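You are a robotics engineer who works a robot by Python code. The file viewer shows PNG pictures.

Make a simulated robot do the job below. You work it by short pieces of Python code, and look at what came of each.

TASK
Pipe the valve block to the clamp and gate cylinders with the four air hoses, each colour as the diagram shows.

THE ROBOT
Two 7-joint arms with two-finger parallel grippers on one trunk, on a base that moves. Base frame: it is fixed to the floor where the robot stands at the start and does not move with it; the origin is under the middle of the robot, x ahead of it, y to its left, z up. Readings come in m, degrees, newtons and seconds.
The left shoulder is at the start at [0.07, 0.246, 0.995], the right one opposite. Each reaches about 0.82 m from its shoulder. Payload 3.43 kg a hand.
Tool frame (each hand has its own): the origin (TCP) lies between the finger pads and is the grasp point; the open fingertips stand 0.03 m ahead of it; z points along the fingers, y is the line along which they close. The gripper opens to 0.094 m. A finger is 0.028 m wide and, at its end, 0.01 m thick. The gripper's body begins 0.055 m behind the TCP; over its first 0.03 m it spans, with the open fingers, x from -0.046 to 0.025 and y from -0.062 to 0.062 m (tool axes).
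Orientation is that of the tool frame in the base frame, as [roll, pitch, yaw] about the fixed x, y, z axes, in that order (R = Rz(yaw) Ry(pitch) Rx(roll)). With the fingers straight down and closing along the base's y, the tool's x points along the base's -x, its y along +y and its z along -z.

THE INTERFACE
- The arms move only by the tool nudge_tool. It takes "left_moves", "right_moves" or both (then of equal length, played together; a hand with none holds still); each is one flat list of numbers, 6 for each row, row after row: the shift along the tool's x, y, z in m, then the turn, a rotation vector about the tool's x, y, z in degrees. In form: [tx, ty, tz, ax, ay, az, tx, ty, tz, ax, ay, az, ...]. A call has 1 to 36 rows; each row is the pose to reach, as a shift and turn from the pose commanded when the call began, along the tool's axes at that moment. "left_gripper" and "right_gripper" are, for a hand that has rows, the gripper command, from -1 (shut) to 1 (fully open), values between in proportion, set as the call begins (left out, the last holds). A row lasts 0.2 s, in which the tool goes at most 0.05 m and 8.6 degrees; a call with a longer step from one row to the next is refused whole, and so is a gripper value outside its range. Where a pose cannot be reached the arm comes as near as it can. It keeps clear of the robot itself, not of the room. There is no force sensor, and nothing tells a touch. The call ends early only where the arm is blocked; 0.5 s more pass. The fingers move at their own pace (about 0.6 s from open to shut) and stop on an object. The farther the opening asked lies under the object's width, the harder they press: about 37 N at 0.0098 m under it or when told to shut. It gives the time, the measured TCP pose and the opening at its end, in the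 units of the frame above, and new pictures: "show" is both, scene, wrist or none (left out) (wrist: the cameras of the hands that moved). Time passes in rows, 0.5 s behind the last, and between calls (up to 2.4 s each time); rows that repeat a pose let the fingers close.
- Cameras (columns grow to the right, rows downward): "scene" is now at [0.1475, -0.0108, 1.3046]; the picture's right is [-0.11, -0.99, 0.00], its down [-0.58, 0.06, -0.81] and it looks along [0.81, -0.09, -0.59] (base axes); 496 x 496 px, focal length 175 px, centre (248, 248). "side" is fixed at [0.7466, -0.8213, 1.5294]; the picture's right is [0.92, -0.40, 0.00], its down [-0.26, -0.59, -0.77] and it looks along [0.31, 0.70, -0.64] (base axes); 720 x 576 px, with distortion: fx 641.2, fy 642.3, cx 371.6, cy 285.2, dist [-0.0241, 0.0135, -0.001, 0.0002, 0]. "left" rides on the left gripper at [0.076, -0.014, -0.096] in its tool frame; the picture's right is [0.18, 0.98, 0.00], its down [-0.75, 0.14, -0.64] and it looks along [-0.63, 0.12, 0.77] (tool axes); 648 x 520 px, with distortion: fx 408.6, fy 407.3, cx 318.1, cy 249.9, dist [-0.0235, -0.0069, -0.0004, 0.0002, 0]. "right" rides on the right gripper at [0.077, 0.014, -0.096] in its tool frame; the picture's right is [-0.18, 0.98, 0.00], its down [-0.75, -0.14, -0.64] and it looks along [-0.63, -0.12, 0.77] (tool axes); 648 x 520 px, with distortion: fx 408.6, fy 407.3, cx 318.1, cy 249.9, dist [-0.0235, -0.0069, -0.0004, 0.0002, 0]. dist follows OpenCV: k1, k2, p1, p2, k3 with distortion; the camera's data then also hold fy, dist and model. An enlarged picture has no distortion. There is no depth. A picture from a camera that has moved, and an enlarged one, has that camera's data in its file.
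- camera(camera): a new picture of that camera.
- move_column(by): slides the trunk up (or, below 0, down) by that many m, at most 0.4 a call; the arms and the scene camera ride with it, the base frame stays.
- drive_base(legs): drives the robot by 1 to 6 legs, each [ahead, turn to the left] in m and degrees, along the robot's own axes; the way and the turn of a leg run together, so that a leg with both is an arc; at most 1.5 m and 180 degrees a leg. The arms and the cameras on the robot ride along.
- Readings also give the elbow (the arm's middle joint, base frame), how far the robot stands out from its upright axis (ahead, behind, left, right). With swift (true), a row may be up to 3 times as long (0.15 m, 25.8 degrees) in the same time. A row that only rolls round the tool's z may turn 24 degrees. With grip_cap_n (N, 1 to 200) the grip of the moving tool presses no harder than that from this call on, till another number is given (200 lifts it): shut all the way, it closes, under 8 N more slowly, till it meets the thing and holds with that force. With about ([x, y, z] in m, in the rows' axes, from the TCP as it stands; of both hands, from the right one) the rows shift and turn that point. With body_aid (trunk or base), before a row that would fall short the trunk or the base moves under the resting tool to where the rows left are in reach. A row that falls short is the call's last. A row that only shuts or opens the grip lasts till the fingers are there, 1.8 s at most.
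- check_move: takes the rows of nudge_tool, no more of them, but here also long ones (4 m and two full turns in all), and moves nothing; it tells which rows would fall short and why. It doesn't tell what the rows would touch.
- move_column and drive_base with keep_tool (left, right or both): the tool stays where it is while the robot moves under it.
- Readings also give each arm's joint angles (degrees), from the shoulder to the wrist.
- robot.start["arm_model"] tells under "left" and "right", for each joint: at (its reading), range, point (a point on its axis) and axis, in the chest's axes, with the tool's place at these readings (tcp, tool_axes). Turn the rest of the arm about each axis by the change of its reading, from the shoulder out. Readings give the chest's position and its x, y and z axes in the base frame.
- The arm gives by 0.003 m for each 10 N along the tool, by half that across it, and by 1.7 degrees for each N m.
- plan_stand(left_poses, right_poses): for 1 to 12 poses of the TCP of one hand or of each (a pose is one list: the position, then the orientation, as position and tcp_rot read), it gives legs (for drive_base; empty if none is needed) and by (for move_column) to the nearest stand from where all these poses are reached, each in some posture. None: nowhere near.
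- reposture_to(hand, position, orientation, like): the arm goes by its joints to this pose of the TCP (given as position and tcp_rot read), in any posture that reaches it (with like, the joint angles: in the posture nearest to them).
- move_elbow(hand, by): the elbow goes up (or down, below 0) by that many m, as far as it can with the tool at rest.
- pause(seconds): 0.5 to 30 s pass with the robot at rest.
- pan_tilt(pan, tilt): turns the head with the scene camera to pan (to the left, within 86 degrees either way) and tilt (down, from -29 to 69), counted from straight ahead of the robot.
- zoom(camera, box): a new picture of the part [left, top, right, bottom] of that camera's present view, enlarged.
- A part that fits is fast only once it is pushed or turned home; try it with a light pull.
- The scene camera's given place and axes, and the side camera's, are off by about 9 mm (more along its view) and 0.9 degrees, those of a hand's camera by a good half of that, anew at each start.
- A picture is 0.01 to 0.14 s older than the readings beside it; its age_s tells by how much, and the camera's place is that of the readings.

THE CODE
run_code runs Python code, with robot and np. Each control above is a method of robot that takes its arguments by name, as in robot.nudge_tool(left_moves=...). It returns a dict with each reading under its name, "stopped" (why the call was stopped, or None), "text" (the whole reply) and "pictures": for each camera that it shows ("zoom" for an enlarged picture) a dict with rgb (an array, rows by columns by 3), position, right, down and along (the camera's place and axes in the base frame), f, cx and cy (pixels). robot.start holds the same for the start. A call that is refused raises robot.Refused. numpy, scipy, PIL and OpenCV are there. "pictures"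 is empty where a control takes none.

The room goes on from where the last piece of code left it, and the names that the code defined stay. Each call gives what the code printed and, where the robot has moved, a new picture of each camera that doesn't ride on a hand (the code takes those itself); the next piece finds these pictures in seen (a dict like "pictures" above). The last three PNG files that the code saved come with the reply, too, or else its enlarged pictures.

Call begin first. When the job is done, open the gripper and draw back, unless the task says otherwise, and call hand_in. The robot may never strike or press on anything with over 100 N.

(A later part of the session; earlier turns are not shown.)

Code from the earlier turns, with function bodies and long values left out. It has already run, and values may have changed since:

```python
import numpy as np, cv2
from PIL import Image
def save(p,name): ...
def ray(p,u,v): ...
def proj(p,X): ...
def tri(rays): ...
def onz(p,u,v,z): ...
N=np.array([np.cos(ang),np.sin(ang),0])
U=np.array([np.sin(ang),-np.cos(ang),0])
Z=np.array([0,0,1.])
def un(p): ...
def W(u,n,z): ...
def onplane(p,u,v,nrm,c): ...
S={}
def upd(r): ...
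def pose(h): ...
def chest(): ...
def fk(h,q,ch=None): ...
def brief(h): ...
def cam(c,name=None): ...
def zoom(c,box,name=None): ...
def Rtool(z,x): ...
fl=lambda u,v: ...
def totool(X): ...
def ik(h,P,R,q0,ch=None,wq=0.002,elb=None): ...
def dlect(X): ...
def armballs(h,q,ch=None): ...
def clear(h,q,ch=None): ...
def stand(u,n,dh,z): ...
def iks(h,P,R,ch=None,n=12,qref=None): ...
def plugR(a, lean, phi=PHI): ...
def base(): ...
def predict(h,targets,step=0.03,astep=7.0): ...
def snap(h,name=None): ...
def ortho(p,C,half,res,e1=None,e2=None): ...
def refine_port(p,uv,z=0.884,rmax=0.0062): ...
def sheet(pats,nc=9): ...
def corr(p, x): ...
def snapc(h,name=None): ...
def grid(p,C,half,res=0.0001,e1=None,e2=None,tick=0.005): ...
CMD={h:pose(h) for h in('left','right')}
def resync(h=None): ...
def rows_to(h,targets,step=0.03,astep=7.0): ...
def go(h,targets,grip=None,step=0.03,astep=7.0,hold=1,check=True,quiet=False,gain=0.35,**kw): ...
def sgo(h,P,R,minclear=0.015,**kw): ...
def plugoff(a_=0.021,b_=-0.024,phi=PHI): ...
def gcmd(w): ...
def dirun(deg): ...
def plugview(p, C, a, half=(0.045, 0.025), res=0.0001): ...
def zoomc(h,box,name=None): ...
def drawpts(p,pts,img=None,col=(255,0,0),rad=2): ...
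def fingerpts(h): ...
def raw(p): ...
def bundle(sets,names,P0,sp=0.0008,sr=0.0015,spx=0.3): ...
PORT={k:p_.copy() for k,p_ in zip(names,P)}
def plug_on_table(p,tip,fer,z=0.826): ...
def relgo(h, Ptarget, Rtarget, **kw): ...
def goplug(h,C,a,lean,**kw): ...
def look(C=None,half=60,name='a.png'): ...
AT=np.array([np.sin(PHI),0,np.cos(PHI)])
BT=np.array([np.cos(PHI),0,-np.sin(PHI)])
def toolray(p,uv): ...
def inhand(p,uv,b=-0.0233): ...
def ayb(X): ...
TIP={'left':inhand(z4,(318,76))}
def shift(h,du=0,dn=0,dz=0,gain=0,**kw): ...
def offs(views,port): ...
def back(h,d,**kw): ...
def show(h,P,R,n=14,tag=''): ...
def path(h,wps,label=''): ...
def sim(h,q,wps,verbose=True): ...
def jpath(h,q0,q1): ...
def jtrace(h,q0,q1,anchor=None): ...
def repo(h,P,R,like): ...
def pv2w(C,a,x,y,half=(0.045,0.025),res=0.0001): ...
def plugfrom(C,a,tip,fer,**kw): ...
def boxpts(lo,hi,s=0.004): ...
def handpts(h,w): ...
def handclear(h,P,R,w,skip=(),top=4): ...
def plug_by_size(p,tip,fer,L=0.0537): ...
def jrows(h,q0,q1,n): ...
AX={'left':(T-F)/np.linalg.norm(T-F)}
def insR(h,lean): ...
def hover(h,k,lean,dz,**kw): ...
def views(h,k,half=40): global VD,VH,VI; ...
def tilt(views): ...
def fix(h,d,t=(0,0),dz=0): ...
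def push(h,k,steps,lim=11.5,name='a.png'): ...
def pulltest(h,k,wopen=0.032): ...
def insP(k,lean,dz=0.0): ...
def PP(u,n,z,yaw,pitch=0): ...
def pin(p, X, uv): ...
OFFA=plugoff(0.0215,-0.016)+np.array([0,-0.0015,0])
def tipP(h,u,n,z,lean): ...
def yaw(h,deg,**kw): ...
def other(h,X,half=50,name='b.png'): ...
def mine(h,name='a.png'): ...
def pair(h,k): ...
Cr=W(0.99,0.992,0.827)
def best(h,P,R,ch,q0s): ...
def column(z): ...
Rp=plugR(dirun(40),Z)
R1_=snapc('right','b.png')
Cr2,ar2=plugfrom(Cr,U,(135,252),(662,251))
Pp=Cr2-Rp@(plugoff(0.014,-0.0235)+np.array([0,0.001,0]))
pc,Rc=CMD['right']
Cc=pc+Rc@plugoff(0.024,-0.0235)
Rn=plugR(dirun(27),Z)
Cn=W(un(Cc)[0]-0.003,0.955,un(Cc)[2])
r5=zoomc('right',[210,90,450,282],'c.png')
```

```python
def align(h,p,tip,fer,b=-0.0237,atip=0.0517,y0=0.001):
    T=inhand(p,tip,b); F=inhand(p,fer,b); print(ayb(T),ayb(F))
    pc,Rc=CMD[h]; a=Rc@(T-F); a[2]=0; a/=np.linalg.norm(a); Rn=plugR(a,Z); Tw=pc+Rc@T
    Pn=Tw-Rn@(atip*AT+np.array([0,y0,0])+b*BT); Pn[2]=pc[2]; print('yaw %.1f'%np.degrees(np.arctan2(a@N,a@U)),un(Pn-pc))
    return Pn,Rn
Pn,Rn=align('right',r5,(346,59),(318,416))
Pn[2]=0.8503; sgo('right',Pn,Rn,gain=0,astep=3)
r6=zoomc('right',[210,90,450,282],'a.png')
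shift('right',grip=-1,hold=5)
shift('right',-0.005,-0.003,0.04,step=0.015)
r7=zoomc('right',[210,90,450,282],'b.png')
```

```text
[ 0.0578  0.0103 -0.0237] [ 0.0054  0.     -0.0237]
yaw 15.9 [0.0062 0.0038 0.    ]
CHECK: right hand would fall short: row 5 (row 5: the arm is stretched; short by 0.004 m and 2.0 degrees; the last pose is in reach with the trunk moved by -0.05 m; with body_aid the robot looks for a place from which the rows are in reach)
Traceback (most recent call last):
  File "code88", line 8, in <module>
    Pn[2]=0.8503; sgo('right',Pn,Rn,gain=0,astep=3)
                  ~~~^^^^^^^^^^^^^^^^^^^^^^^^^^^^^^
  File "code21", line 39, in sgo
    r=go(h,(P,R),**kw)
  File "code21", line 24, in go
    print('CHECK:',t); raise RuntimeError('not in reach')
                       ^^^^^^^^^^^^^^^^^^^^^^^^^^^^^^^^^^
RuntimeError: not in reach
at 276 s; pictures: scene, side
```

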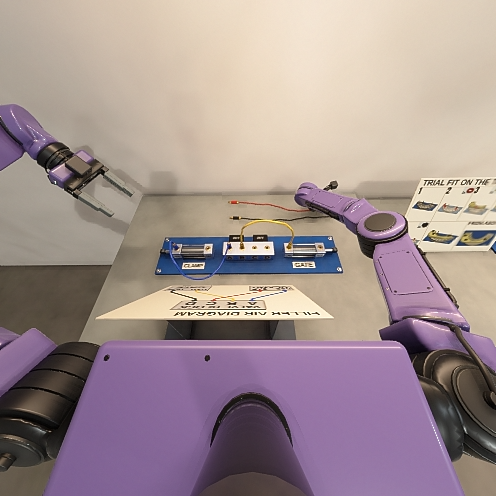

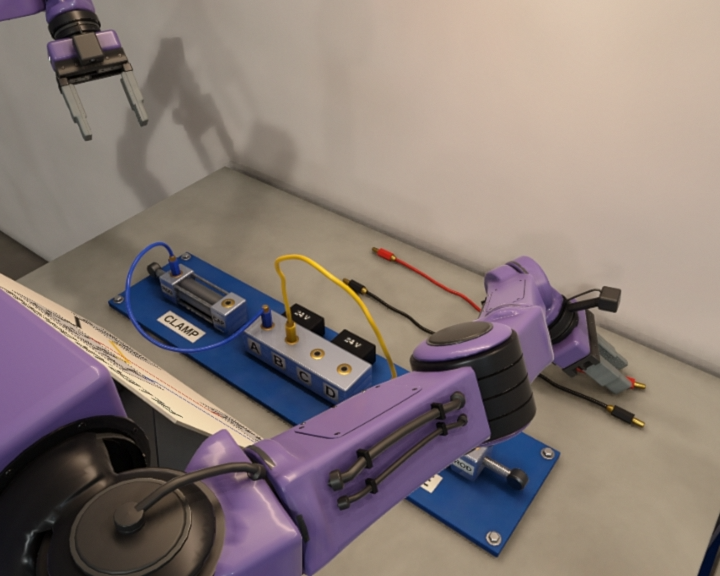

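```python
Cm=Pn+Rn@plugoff(0.013,-0.0237); Rn2=plugR(dirun(23),Z); Pn2=Cm-Rn2@plugoff(0.0122,-0.0237); Pn2[2]=0.8503
sgo('right',Pn2,Rn2,gain=0,astep=3)
r6=zoomc('right',[210,90,450,282],'a.png')
shift('right',grip=-1,hold=5)
shift('right',-0.005,-0.003,0.04,step=0.015)
r7=zoomc('right',[210,90,450,282],'b.png')
```

```text
right un [0.9784 0.9467 0.8511] err mm [-1.9 -0.1  0.8] deg [ 0.2  0.2 -0.2] w 0.0296 q [ 81  12  58  32 -95 -82 -51] elb [0.91 0.59 1.1 ] cl 0.042 chz 1.158
right un [0.9782 0.9468 0.8512] err mm [-2.1  0.   0.9] deg [ 0.2  0.1 -0.1] w 0.0141 q [ 81  12  58  32 -95 -82 -51] elb [0.91 0.59 1.1 ] cl 0.042 chz 1.158
right un [0.973  0.9447 0.8902] err mm [-2.3  0.9 -0.1] deg [ 0.2  0.2 -0.1] w 0.0141 q [ 87  17  61  42 -95 -89 -47] elb [0.93 0.59 1.13] cl 0.052 chz 1.160
at 280 s; pictures: scene, side, a.png, b.png
```

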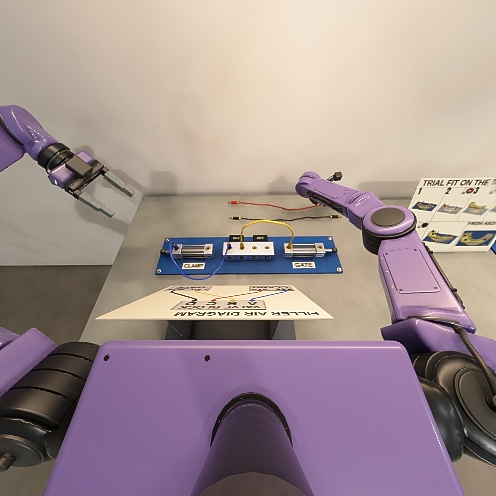

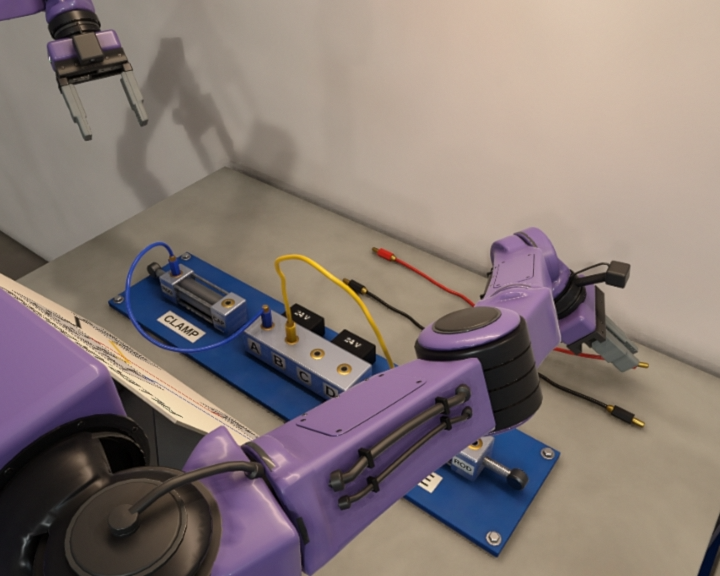

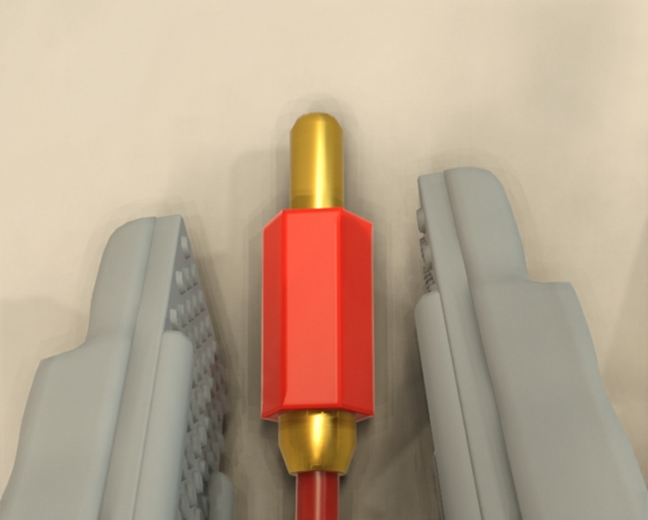

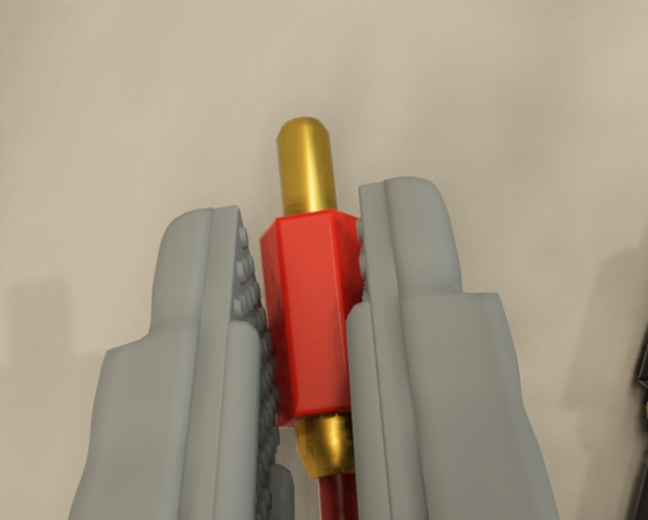

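```python
T=inhand(r7,(303,117)); F=inhand(r7,(333,478)); print(ayb(T),ayb(F))
TIP['right']=T; AX['right']=(T-F)/np.linalg.norm(T-F)
sgo('right',*PP(0.95,0.91,0.96,30),gain=0.3,step=0.02)
column(1.235)
wl=[PP(0.82,0.90,1.16,60),PP(0.68,0.91,1.235,95),PP(0.60,0.93,1.30,108),PP(0.58,0.92,1.37,110),PP(0.535,0.83,1.42,115)]
sim('right',S['right_joint angles'],wl);
for w in wl[:2]: sgo('right',*w,gain=0.3,step=0.025)
for w in wl[2:]: sgo('right',*w,gain=0.3,step=0.01)
upd(robot.pause(seconds=8))
Hh=look(W(0.55,0.76,0.98),35,'a.png')
```

```text
[ 0.0513  0.0018 -0.0233] [-0.0027 -0.0002 -0.0233]
right un [0.931  0.9001 0.9842] err mm [-0.8  0.6  0.2] deg [-0.1  0.1  0.2] w 0.0141 q [ 102   30   62   75  -91 -103  -37] elb [0.99 0.57 1.21] cl 0.071 chz 1.166
base u,n [0.6233 0.2306] dh -0.4 chest [0.6214 0.2341 1.2355] travel [-0.816, 0.024] None
cl [np.float64(0.083), np.float64(0.106)]
  cl 0.107 err 0.0000 [ 114.   32.   71.   92.  -90. -100.  -57.] elb [1.   0.55 1.33]
  cl 0.110 err 0.0000 [113.  26.  85.  87. -90. -81. -95.] elb [0.97 0.56 1.34]
  cl 0.106 err 0.0000 [ 113.   12.   92.   66.  -81.  -78. -117.] elb [0.9  0.57 1.35]
  cl 0.106 err 0.0000 [ 118.    5.   97.   53.  -74.  -84. -124.] elb [0.86 0.56 1.37]
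  cl 0.107 err 0.0000 [ 125.    5.  100.   62.  -67.  -91. -115.] elb [0.87 0.54 1.41]
right un [0.8107 0.8815 1.1839] err mm [ 1.2 -0.3 -0.1] deg [ 0.2 -0.1  0.3] w 0.0141 q [114  32  70  93 -90 -99 -57] elb [1.   0.54 1.34] cl 0.111 chz 1.236
right un [0.6852 0.8886 1.2603] err mm [ 3.3 -0.4  1.3] deg [ 0.1 -0.1 -0.1] w 0.0141 q [113  27  84  87 -90 -80 -95] elb [0.97 0.55 1.34] cl 0.111 chz 1.236
right un [0.6065 0.9075 1.3222] err mm [ 0.  -2.5 -1.8] deg [ 0.2 -0.1 -0. ] w 0.0141 q [ 113   13   92   67  -81  -77 -117] elb [0.9  0.57 1.35] cl 0.107 chz 1.235
right un [0.5889 0.8984 1.3938] err mm [ 1.8 -1.8 -0.2] deg [-0.1 -0.2 -0.1] w 0.0141 q [ 118    5   96   53  -74  -84 -124] elb [0.87 0.56 1.38] cl 0.107 chz 1.236
right un [0.5444 0.8099 1.4438] err mm [ 0.5 -1.1 -0.2] deg [ 0.4 -0.2  0.1] w 0.0141 q [ 126    6   98   63  -66  -90 -115] elb [0.87 0.54 1.41] cl 0.112 chz 1.237
at 304 s; pictures: scene, side, a.png
```

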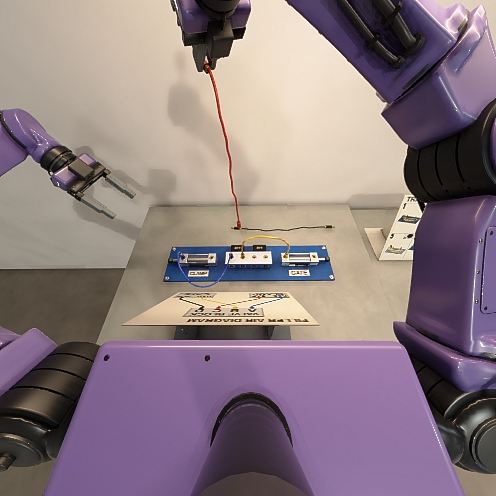

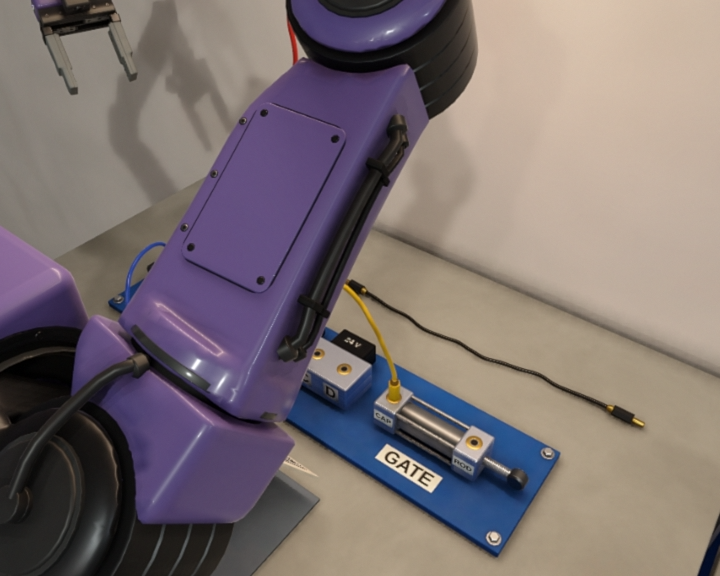

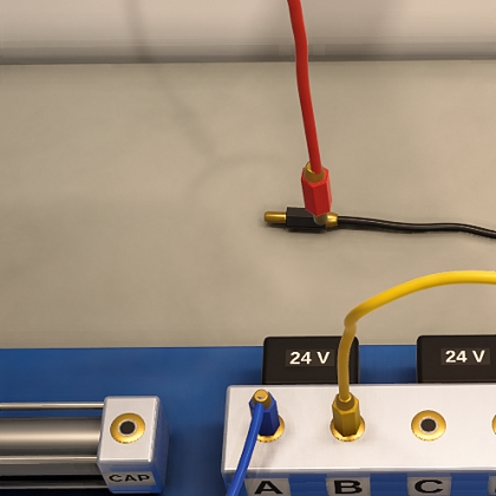

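```python
Hp=pin(Hh,PORT['C'],(428,425)); Ch=onz(Hp,317,192,0.99); print(un(Ch))
Ll=dirun(160); Rl=plugR(-Z,Ll)
sgo('left',W(0.38,0.80,1.12),Rl,gain=0.3)
sgo('left',Ch+0.075*Ll-Rl@plugoff(),Rl,gain=0.3,step=0.02)
upd(robot.pause(seconds=4))
Hh=look(W(0.58,0.74,0.95),28,'a.png'); Lh=zoomc('left',[200,110,460,318],'b.png')
```

```text
[0.5788 0.7769 0.99  ]
left un [0.3819 0.8017 1.1192] err mm [ 1.9  1.7 -0.8] deg [ 0.  -0.2 -0.3] w 0.0697 q [118  41  47  68 128 100  48] elb [0.2  0.52 1.32] cl 0.075 chz 1.236
left un [0.486  0.8118 1.0131] err mm [0.2 1.1 2.1] deg [-0.1 -0.2 -0.4] w 0.0697 q [103  30  52  66 135  81  57] elb [0.25 0.56 1.28] cl 0.059 chz 1.235
at 315 s; pictures: scene, side, a.png, b.png
```

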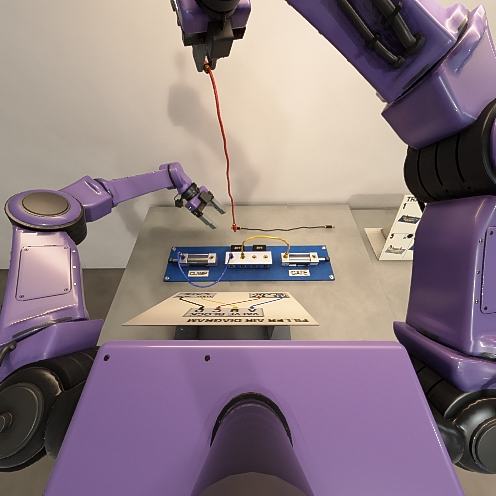

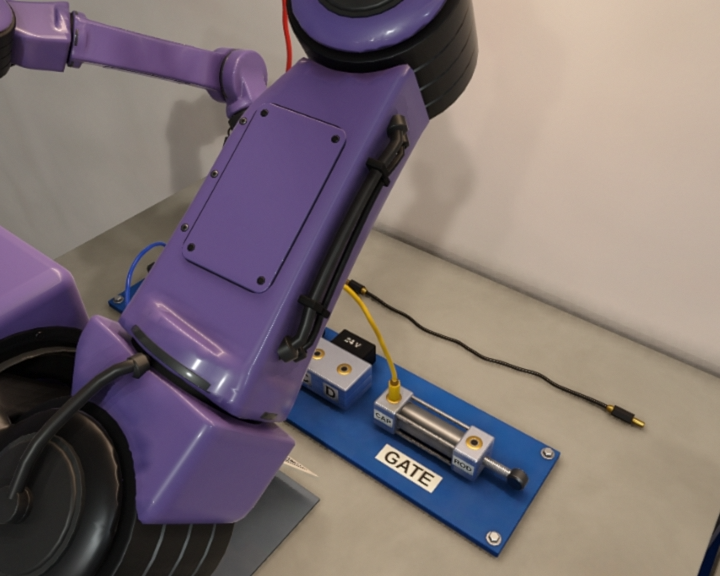

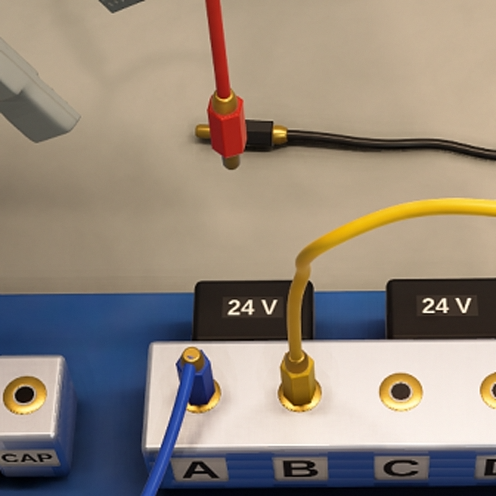

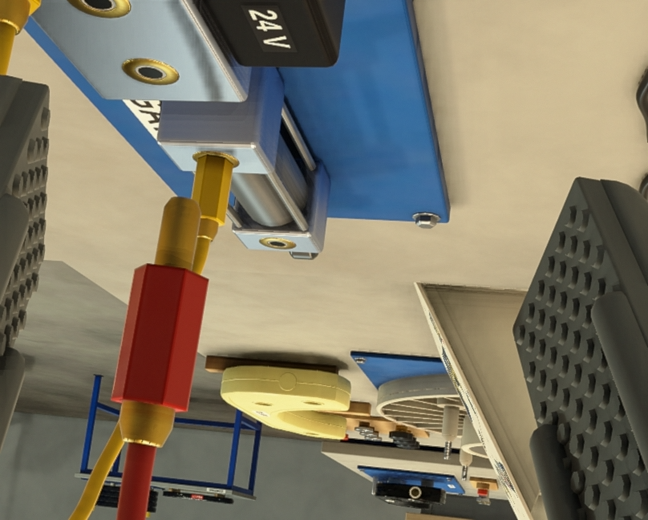

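```python
upd(robot.pause(seconds=15))
ims=[]
for i in range(3):
    ims.append(snapc('left')['rgb'][140:340,200:400]); upd(robot.pause(seconds=0.5))
Image.fromarray(np.hstack(ims)).save('c.png')
Hh=look(W(0.58,0.74,0.95),28,'a.png'); Lh=zoomc('left',[200,110,460,318],'b.png')
```

```text
at 331 s; pictures: scene, side, c.png, a.png, b.png
```

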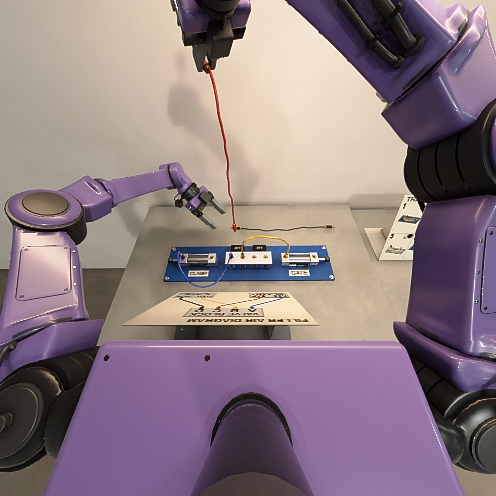

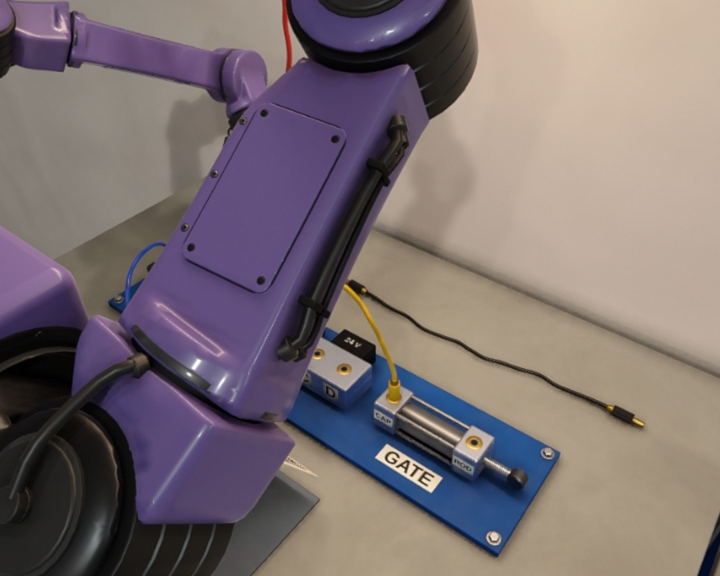

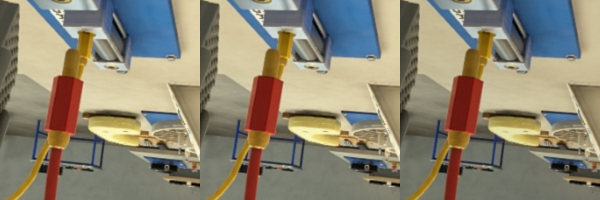

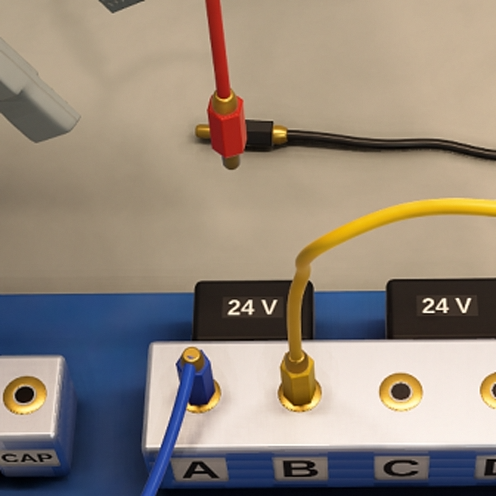

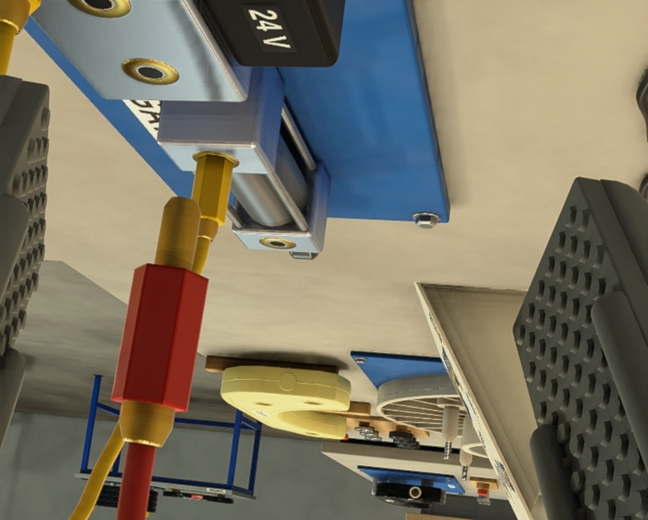

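```python
Hp=pin(Hh,PORT['C'],(401,391))
T,r1=tri([ray(Hp,232,165),ray(Lh,184,197)]); F,r2=tri([ray(Hp,224,96),ray(Lh,143,444)])
ah=(T-F)/np.linalg.norm(T-F); print(un(T),r1,un(F),r2,np.linalg.norm(T-F),un(ah))
Ch=T-ah*0.0305
Rl=plugR(ah,Ll); relgo('left',Ch+0.03*(Rl@BT)-Rl@OFFA,Rl,step=0.015,gain=0.15)
upd(robot.pause(seconds=3))
Hh=look(W(0.58,0.74,0.95),28,'a.png'); Lh=zoomc('left',[200,110,460,318],'b.png')
```

```text
[0.565  0.7626 0.9641] [0.001 0.001] [0.566  0.7603 1.0164] [0.0021 0.0021] 0.05234508943462251 [-0.0185  0.0439 -0.9989]
left un [0.5242 0.7776 1.0169] err mm [-0.1  0.6 -0.3] deg [-0.   0.2  0.1] w 0.0697 q [108  32  52  81 135  68  69] elb [0.24 0.56 1.3 ] cl 0.065 chz 1.234
at 335 s; pictures: scene, side, a.png, b.png
```

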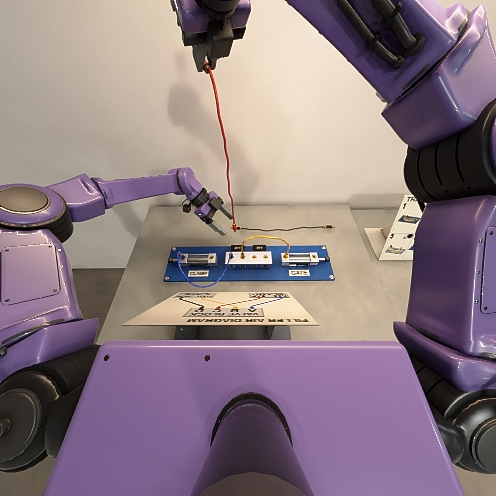

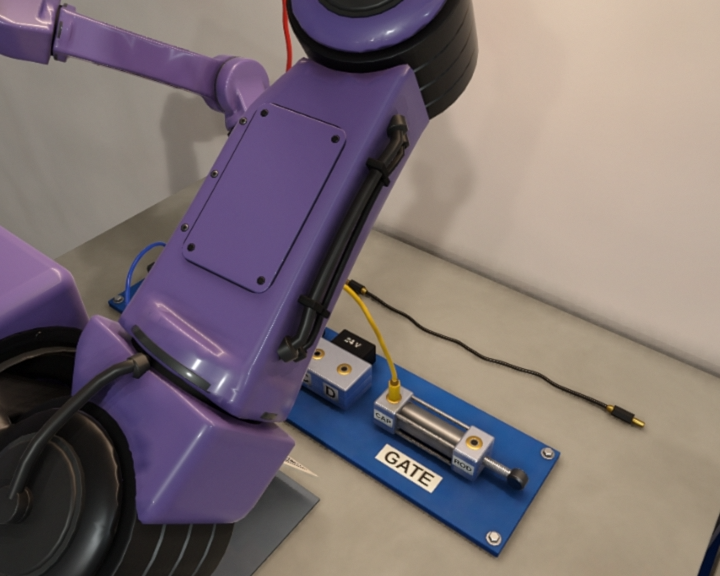

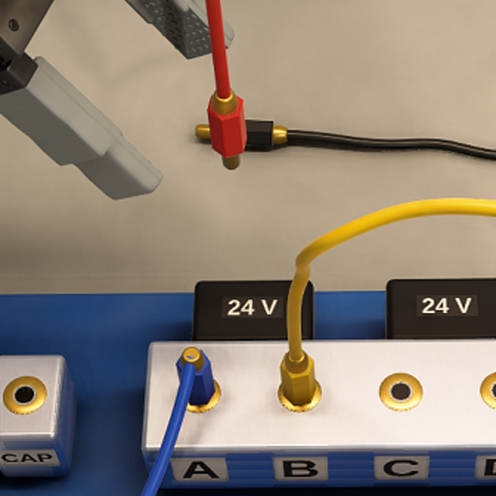

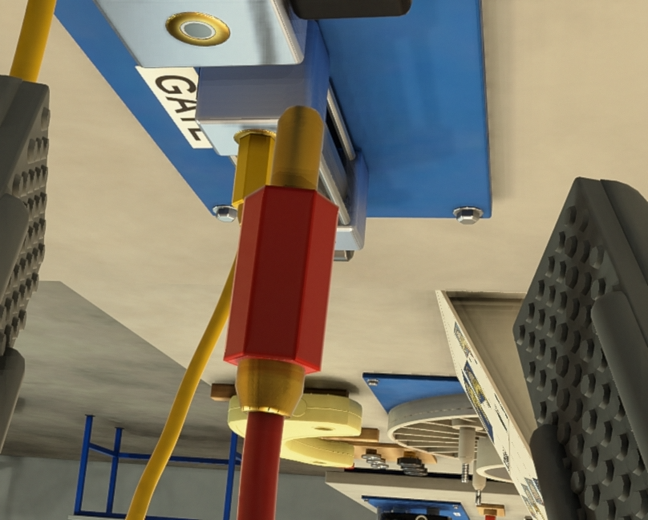

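```python
def capture(Hp,Lh,ht,hf,lt,lf):
    T,r1=tri([ray(Hp,*ht),ray(Lh,*lt)]); F,r2=tri([ray(Hp,*hf),ray(Lh,*lf)])
    pm,Rm=pose('left'); b_=ayb(Rm.T@(T-pm))[2]; Tt=inhand(Lh,lt,b_); Ft=inhand(Lh,lf,b_); print(ayb(Tt),ayb(Ft),ayb(Rm.T@(F-pm)))
    want=0.0522*AT+np.array([0,-0.0017,0])-0.016*BT
    pc,Rc=CMD['left']; dl=Rc@(Tt-want); print(un(dl))
    sgo('left',pc+dl,Rc,step=0.01,gain=0,grip=gcmd(0.04))
    shift('left',grip=gcmd(0.022),hold=2); shift('left',grip=-1,hold=4)
Hp=pin(Hh,PORT['C'],(401,391))
capture(Hp,Lh,(232,165),(224,96),(303,106),(265,413))
Lg=zoomc('left',[220,90,440,266],'b.png'); Hh=look(W(0.57,0.75,0.98),21,'a.png')
shift('right',0.03,0.0,-0.05,gain=0.3,step=0.02)
```

```text
[ 0.0512  0.     -0.0455] [-0.0019  0.0004 -0.0455] [-0.0007 -0.0015 -0.0452]
[ 0.0283 -0.0085  0.0001]
left un [0.5515 0.7696 1.0171] err mm [-1.1  1.  -0.1] deg [-0.1  0.2 -0.2] w 0.0402 q [109  30  52  82 137  65  72] elb [0.25 0.56 1.3 ] cl 0.066 chz 1.235
left un [0.5514 0.7698 1.0169] err mm [-1.2  1.2 -0.3] deg [-0.1  0.1  0. ] w 0.022 q [108  30  52  82 137  65  72] elb [0.25 0.56 1.3 ] cl 0.066 chz 1.235
left un [0.5514 0.7699 1.0167] err mm [-1.3  1.3 -0.5] deg [-0.1  0.1  0. ] w 0.014 q [108  29  52  82 137  65  72] elb [0.25 0.56 1.3 ] cl 0.066 chz 1.235
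right un [0.574  0.8114 1.3952] err mm [-0.   0.7  1.3] deg [-0.1 -0.1  0. ] w 0.0141 q [ 122   15   97   77  -70  -86 -112] elb [0.92 0.54 1.39] cl 0.111 chz 1.235
at 341 s; pictures: scene, side, b.png, a.png
```

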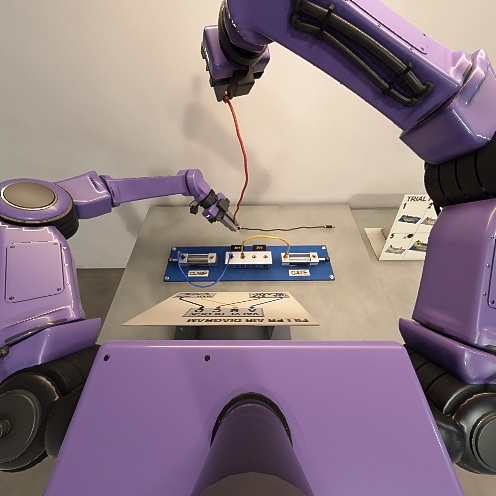

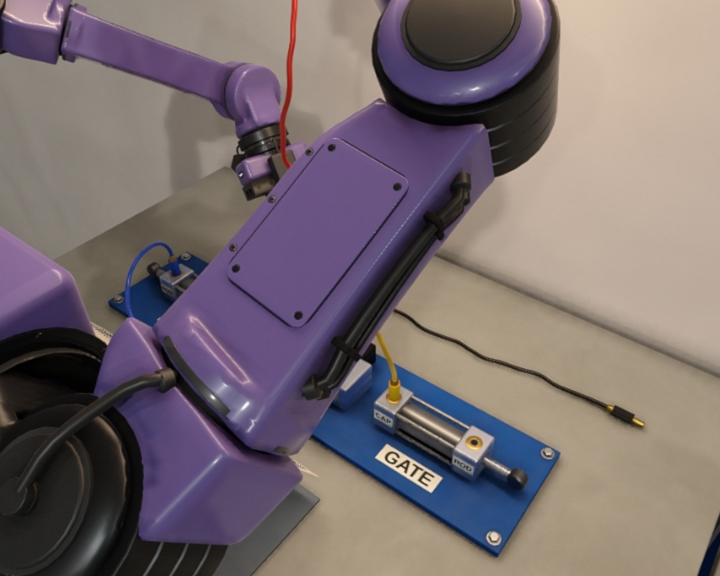

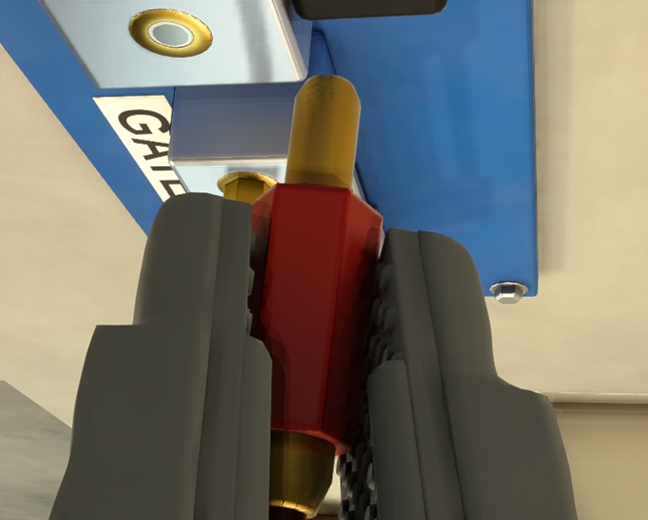

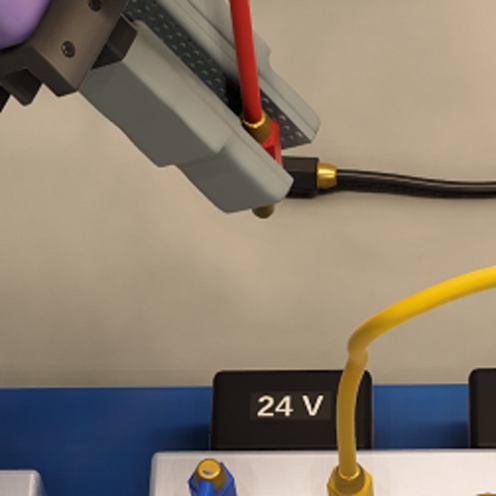

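```python
T=inhand(Lg,(329,75),-0.016); F=inhand(Lg,(279,512),-0.016); print(ayb(T),ayb(F))
TIP['left']=T; AX['left']=(T-F)/np.linalg.norm(T-F)
wr=[PP(0.60,0.79,1.25,85,30),PP(0.65,0.78,1.15,65,65),tipP('right',0.67,0.775,1.01,55)]
sim('right',S['right_joint angles'],wr+[tipP('right',0.65,0.76,0.93,55),tipP('right',0.639,0.698,0.885,55),tipP('right',0.639,0.698,0.85,55)])
R=insR('right',dirun(55)); print(handclear('right',PORT['C']-0.0165*Z-R@TIP['right'],R,0.028))
R=insR('left',dirun(135)); print(handclear('left',PORT['K1']-0.0165*Z-R@TIP['left'],R,0.03))
sgo('left',*tipP('left',0.47,0.765,0.97,135),gain=0.3,step=0.015)
for w in wr: sgo('right',*w,gain=0.3,step=0.02)
look(W(0.56,0.72,0.97),55,'a.png');
```

```text
[ 0.0521 -0.0007 -0.016 ] [-0.0014 -0.0001 -0.016 ]
  cl 0.109 err 0.0000 [ 124.    7.   82.   69.  -40. -110.  -78.] elb [0.87 0.55 1.39]
  cl 0.103 err 0.0000 [ 111.    9.   75.   55.  -11. -122.  -68.] elb [0.89 0.58 1.33]
  cl 0.088 err 0.0000 [  93.   13.   77.   45.   -0. -121.  -73.] elb [0.9  0.59 1.24]
  cl 0.078 err 0.0002 [  86.   11.   75.   46.   -9. -110.  -81.] elb [0.9  0.59 1.2 ]
  cl 0.081 err 0.0000 [ 84.  20.  73.  68. -20. -93. -82.] elb [0.94 0.58 1.2 ]
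  cl 0.080 err 0.0000 [ 80.  18.  73.  63. -21. -91. -86.] elb [0.93 0.58 1.18]
[(0.0018, 'fing', 'block'), (0.0056, 'fing', 'coil2'), (0.0162, 'fing', 'plugB'), (0.0297, 'fing', 'coil1')]
[(0.0034, 'fing', 'cyl1'), (0.0373, 'fing', 'block'), (0.0388, 'rail', 'plugR1'), (0.0417, 'body', 'plugR1')]
left un [0.459  0.7755 1.0234] err mm [ 0.3 -0.9  1.3] deg [0.3 0.4 0.2] w 0.014 q [106  28  48  64 126 100  29] elb [0.26 0.56 1.29] cl 0.062 chz 1.235
right un [0.5979 0.7842 1.2812] err mm [-1.6  0.4 -0.1] deg [ 0.   0.2 -0.1] w 0.0141 q [ 124    7   82   69  -40 -110  -78] elb [0.87 0.55 1.39] cl 0.109 chz 1.234
right un [0.6545 0.7916 1.1791] err mm [-0.9 -0.1 -0.1] deg [ 0.1 -0.   0.1] w 0.0141 q [ 111    9   75   55  -11 -121  -68] elb [0.89 0.58 1.33] cl 0.104 chz 1.236
right un [0.6834 0.7944 1.0613] err mm [-0.   0.4 -0. ] deg [-0.1 -0.   0.2] w 0.0141 q [  93   13   76   46    0 -120  -73] elb [0.91 0.59 1.25] cl 0.089 chz 1.236
at 349 s; pictures: scene, side, a.png
```

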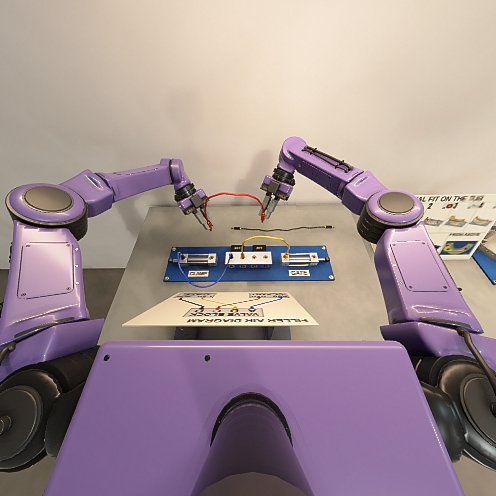

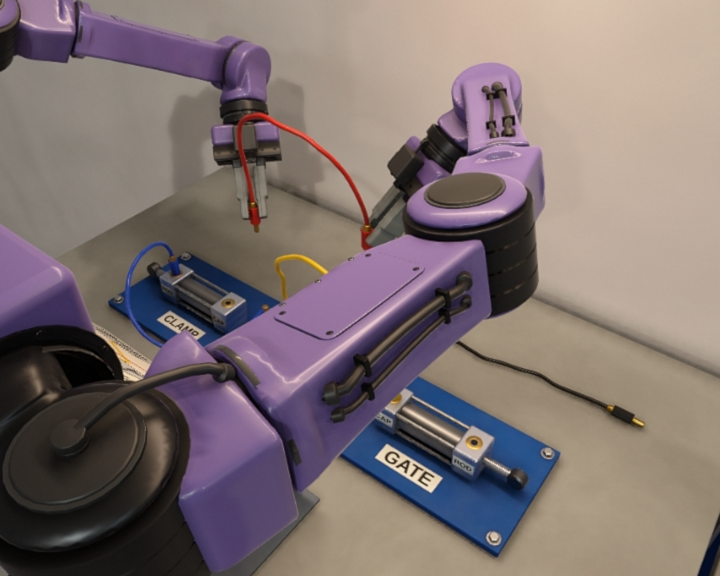

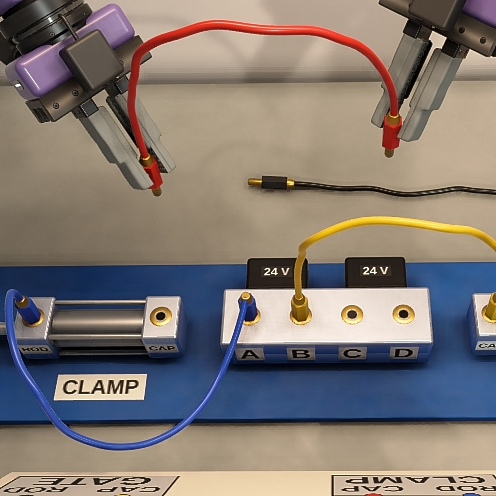

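```python
sgo('left',*tipP('left',0.462,0.72,0.93,135),gain=0.3,step=0.015)
sgo('right',*tipP('right',0.655,0.755,0.935,55),gain=0.3,step=0.015)
hover('left','K1',dirun(135),0.007,gain=0,step=0.012)
VI=mine('left','b.png'); VO=other('right',PORT['K1']+0.025*Z,55,'c.png')
```

```text
left un [0.4506 0.7317 0.9824] err mm [-0.1  0.3  0.3] deg [-0.1 -0.2  0.2] w 0.014 q [105  35  48  78 126  90  35] elb [0.23 0.55 1.28] cl 0.063 chz 1.236
right un [0.6696 0.7746 0.9867] err mm [1.2 0.5 0.4] deg [-0.   0.   0.2] w 0.0141 q [  86   14   76   50  -10 -109  -80] elb [0.91 0.59 1.21] cl 0.082 chz 1.235
left un [0.4499 0.7085 0.934 ] err mm [ 1.1  0.4 -0.1] deg [-0.2 -0.2  0.1] w 0.014 q [101  37  47  81 126  82  36] elb [0.22 0.55 1.26] cl 0.056 chz 1.235
[191.2823 196.9213]
at 353 s; pictures: scene, side, b.png, c.png
```

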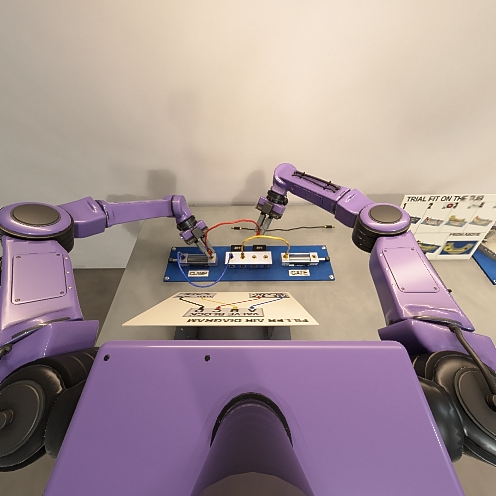

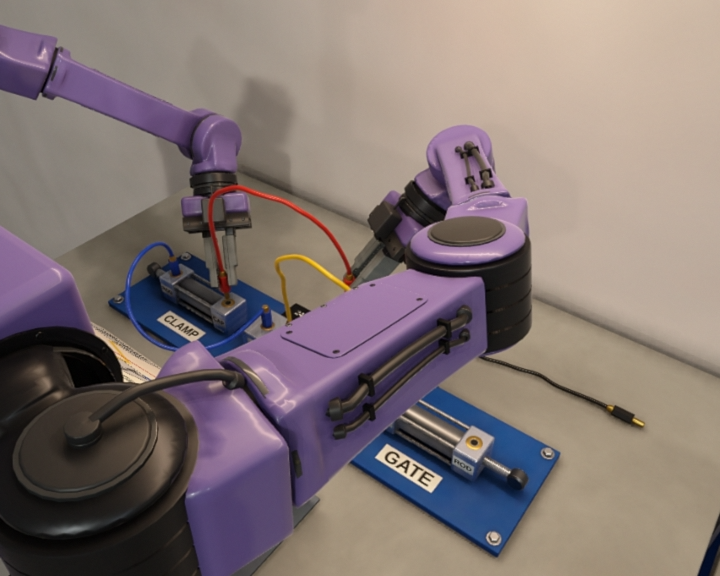

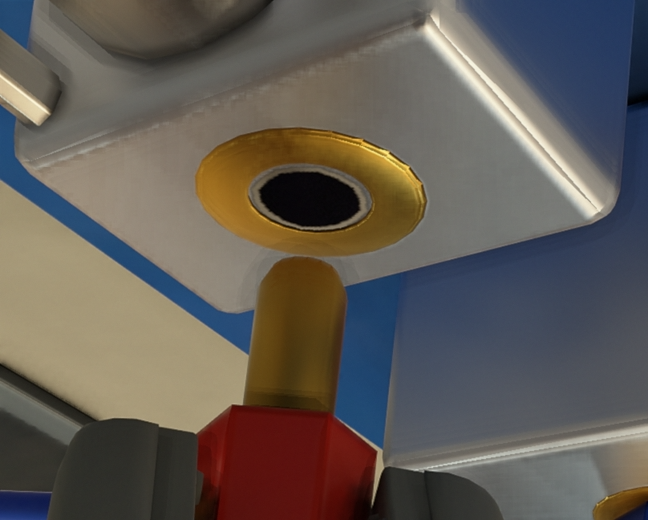

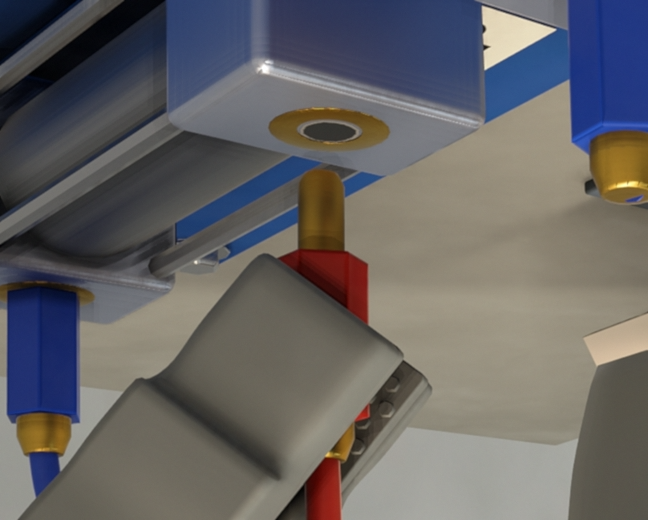

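```python
t=tilt([(VI,(289,407),(301.5,295)),(VO,(323.5,460),(322,190))])
d=offs([(VI,(301.5,295),(310.5,198),3),(VO,(322,190),(329.5,131),2.5)],PORT['K1'])
fix('left',d,t,-0.0045)
VI=mine('left','b.png'); VO=other('right',PORT['K1']+0.025*Z,55,'c.png')
```

```text
normal [ 0.607  0.794 -0.006]
 normal [ 0.504 -0.864  0.015]
 tip direction du,dn per unit down (deg) [ 0.4 -0.7]
 normal [-0.61 -0.79] off mm 0.22
 normal [-0.51  0.86] off mm -1.50
 du,dn mm [ 1.08 -1.11]
left un [0.4486 0.7066 0.9302] err mm [-1.7  0.3  0.4] deg [ 0.1 -0.1  0.2] w 0.014 q [101  37  46  82 126  80  38] elb [0.22 0.55 1.26] cl 0.056 chz 1.235
[191.2874 196.8891]
at 354 s; pictures: scene, side, b.png, c.png
```

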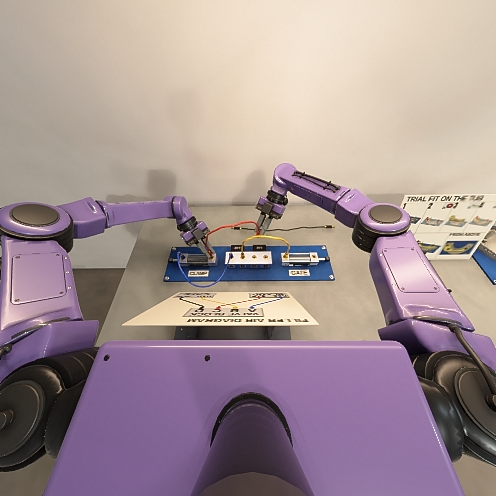

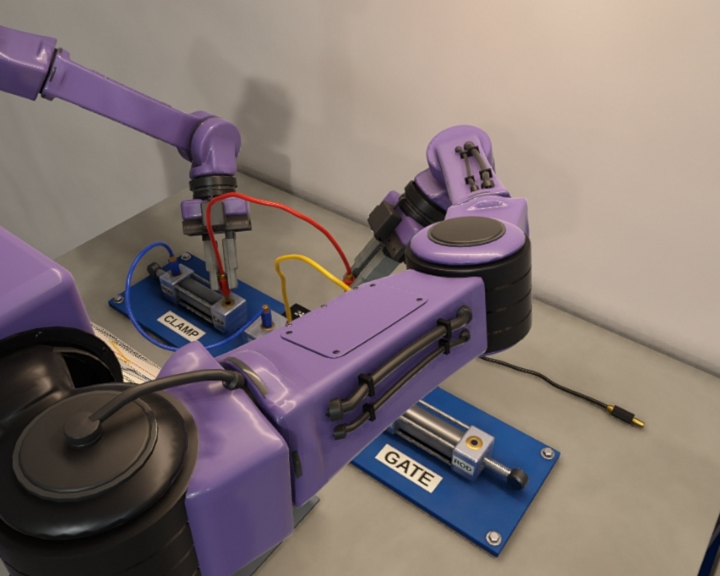

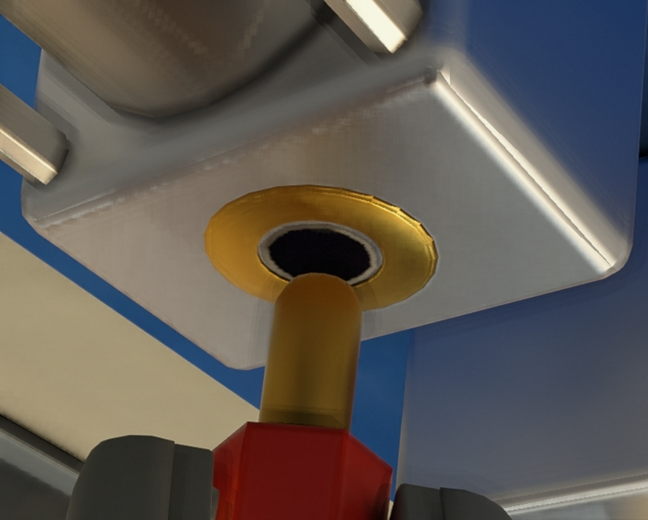

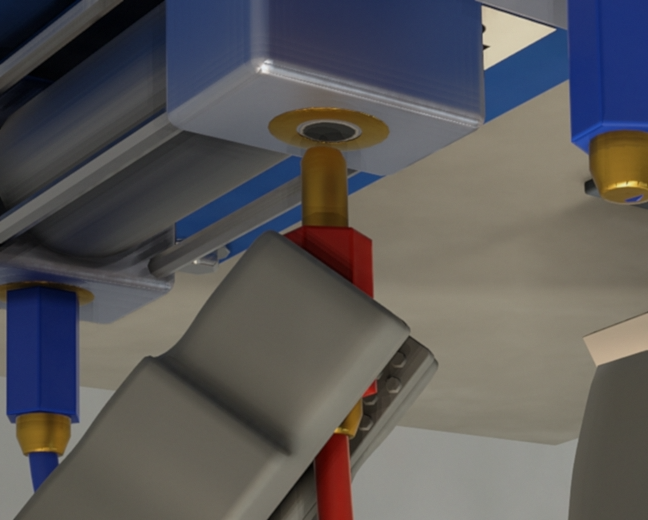

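```python
d=offs([(VI,(317.5,310),(320.5,253),3),(VO,(324.5,167),(329.5,131),2.5)],PORT['K1']); fix('left',d*0.9)
push('left','K1',[0.008,0.008,0.005,0.003,0.003])
```

```text
normal [-0.61 -0.8 ] off mm 0.28
 normal [-0.51  0.86] off mm -0.99
 du,dn mm [ 0.59 -0.8 ]
left un [0.4499 0.7067 0.9296] err mm [-0.9  1.1 -0.2] deg [ 0.1 -0.1  0.2] w 0.014 q [101  37  46  82 126  80  38] elb [0.22 0.55 1.26] cl 0.056 chz 1.235
left un [0.4504 0.7061 0.9232] err mm [-0.4  0.5  1.4] deg [ 0.1 -0.2  0.3] w 0.014 q [100  37  47  81 126  80  37] elb [0.22 0.55 1.26] cl 0.055 chz 1.235
left un [0.4508 0.7054 0.9164] err mm [-0.1 -0.2  2.6] deg [ 0.1 -0.3  0.4] w 0.014 q [ 99  36  47  81 126  79  37] elb [0.22 0.55 1.25] cl 0.054 chz 1.235
left un [0.4497 0.7054 0.9144] err mm [-1.1 -0.2  5.6] deg [-0.1 -0.5  0.5] w 0.014 q [ 98  36  47  80 127  80  36] elb [0.22 0.55 1.25] cl 0.052 chz 1.234
left un [0.4503 0.7052 0.9104] err mm [-0.5 -0.4  4.6] deg [-0.2 -0.3  0.4] w 0.014 q [ 98  36  47  79 127  79  36] elb [0.22 0.55 1.25] cl 0.051 chz 1.234
left un [0.4503 0.7053 0.9103] err mm [-0.5 -0.3  7.5] deg [-0.2 -0.3  0.3] w 0.014 q [ 97  36  47  79 127  80  36] elb [0.22 0.55 1.25] cl 0.052 chz 1.235
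at 358 s; pictures: scene, side, a.png
```

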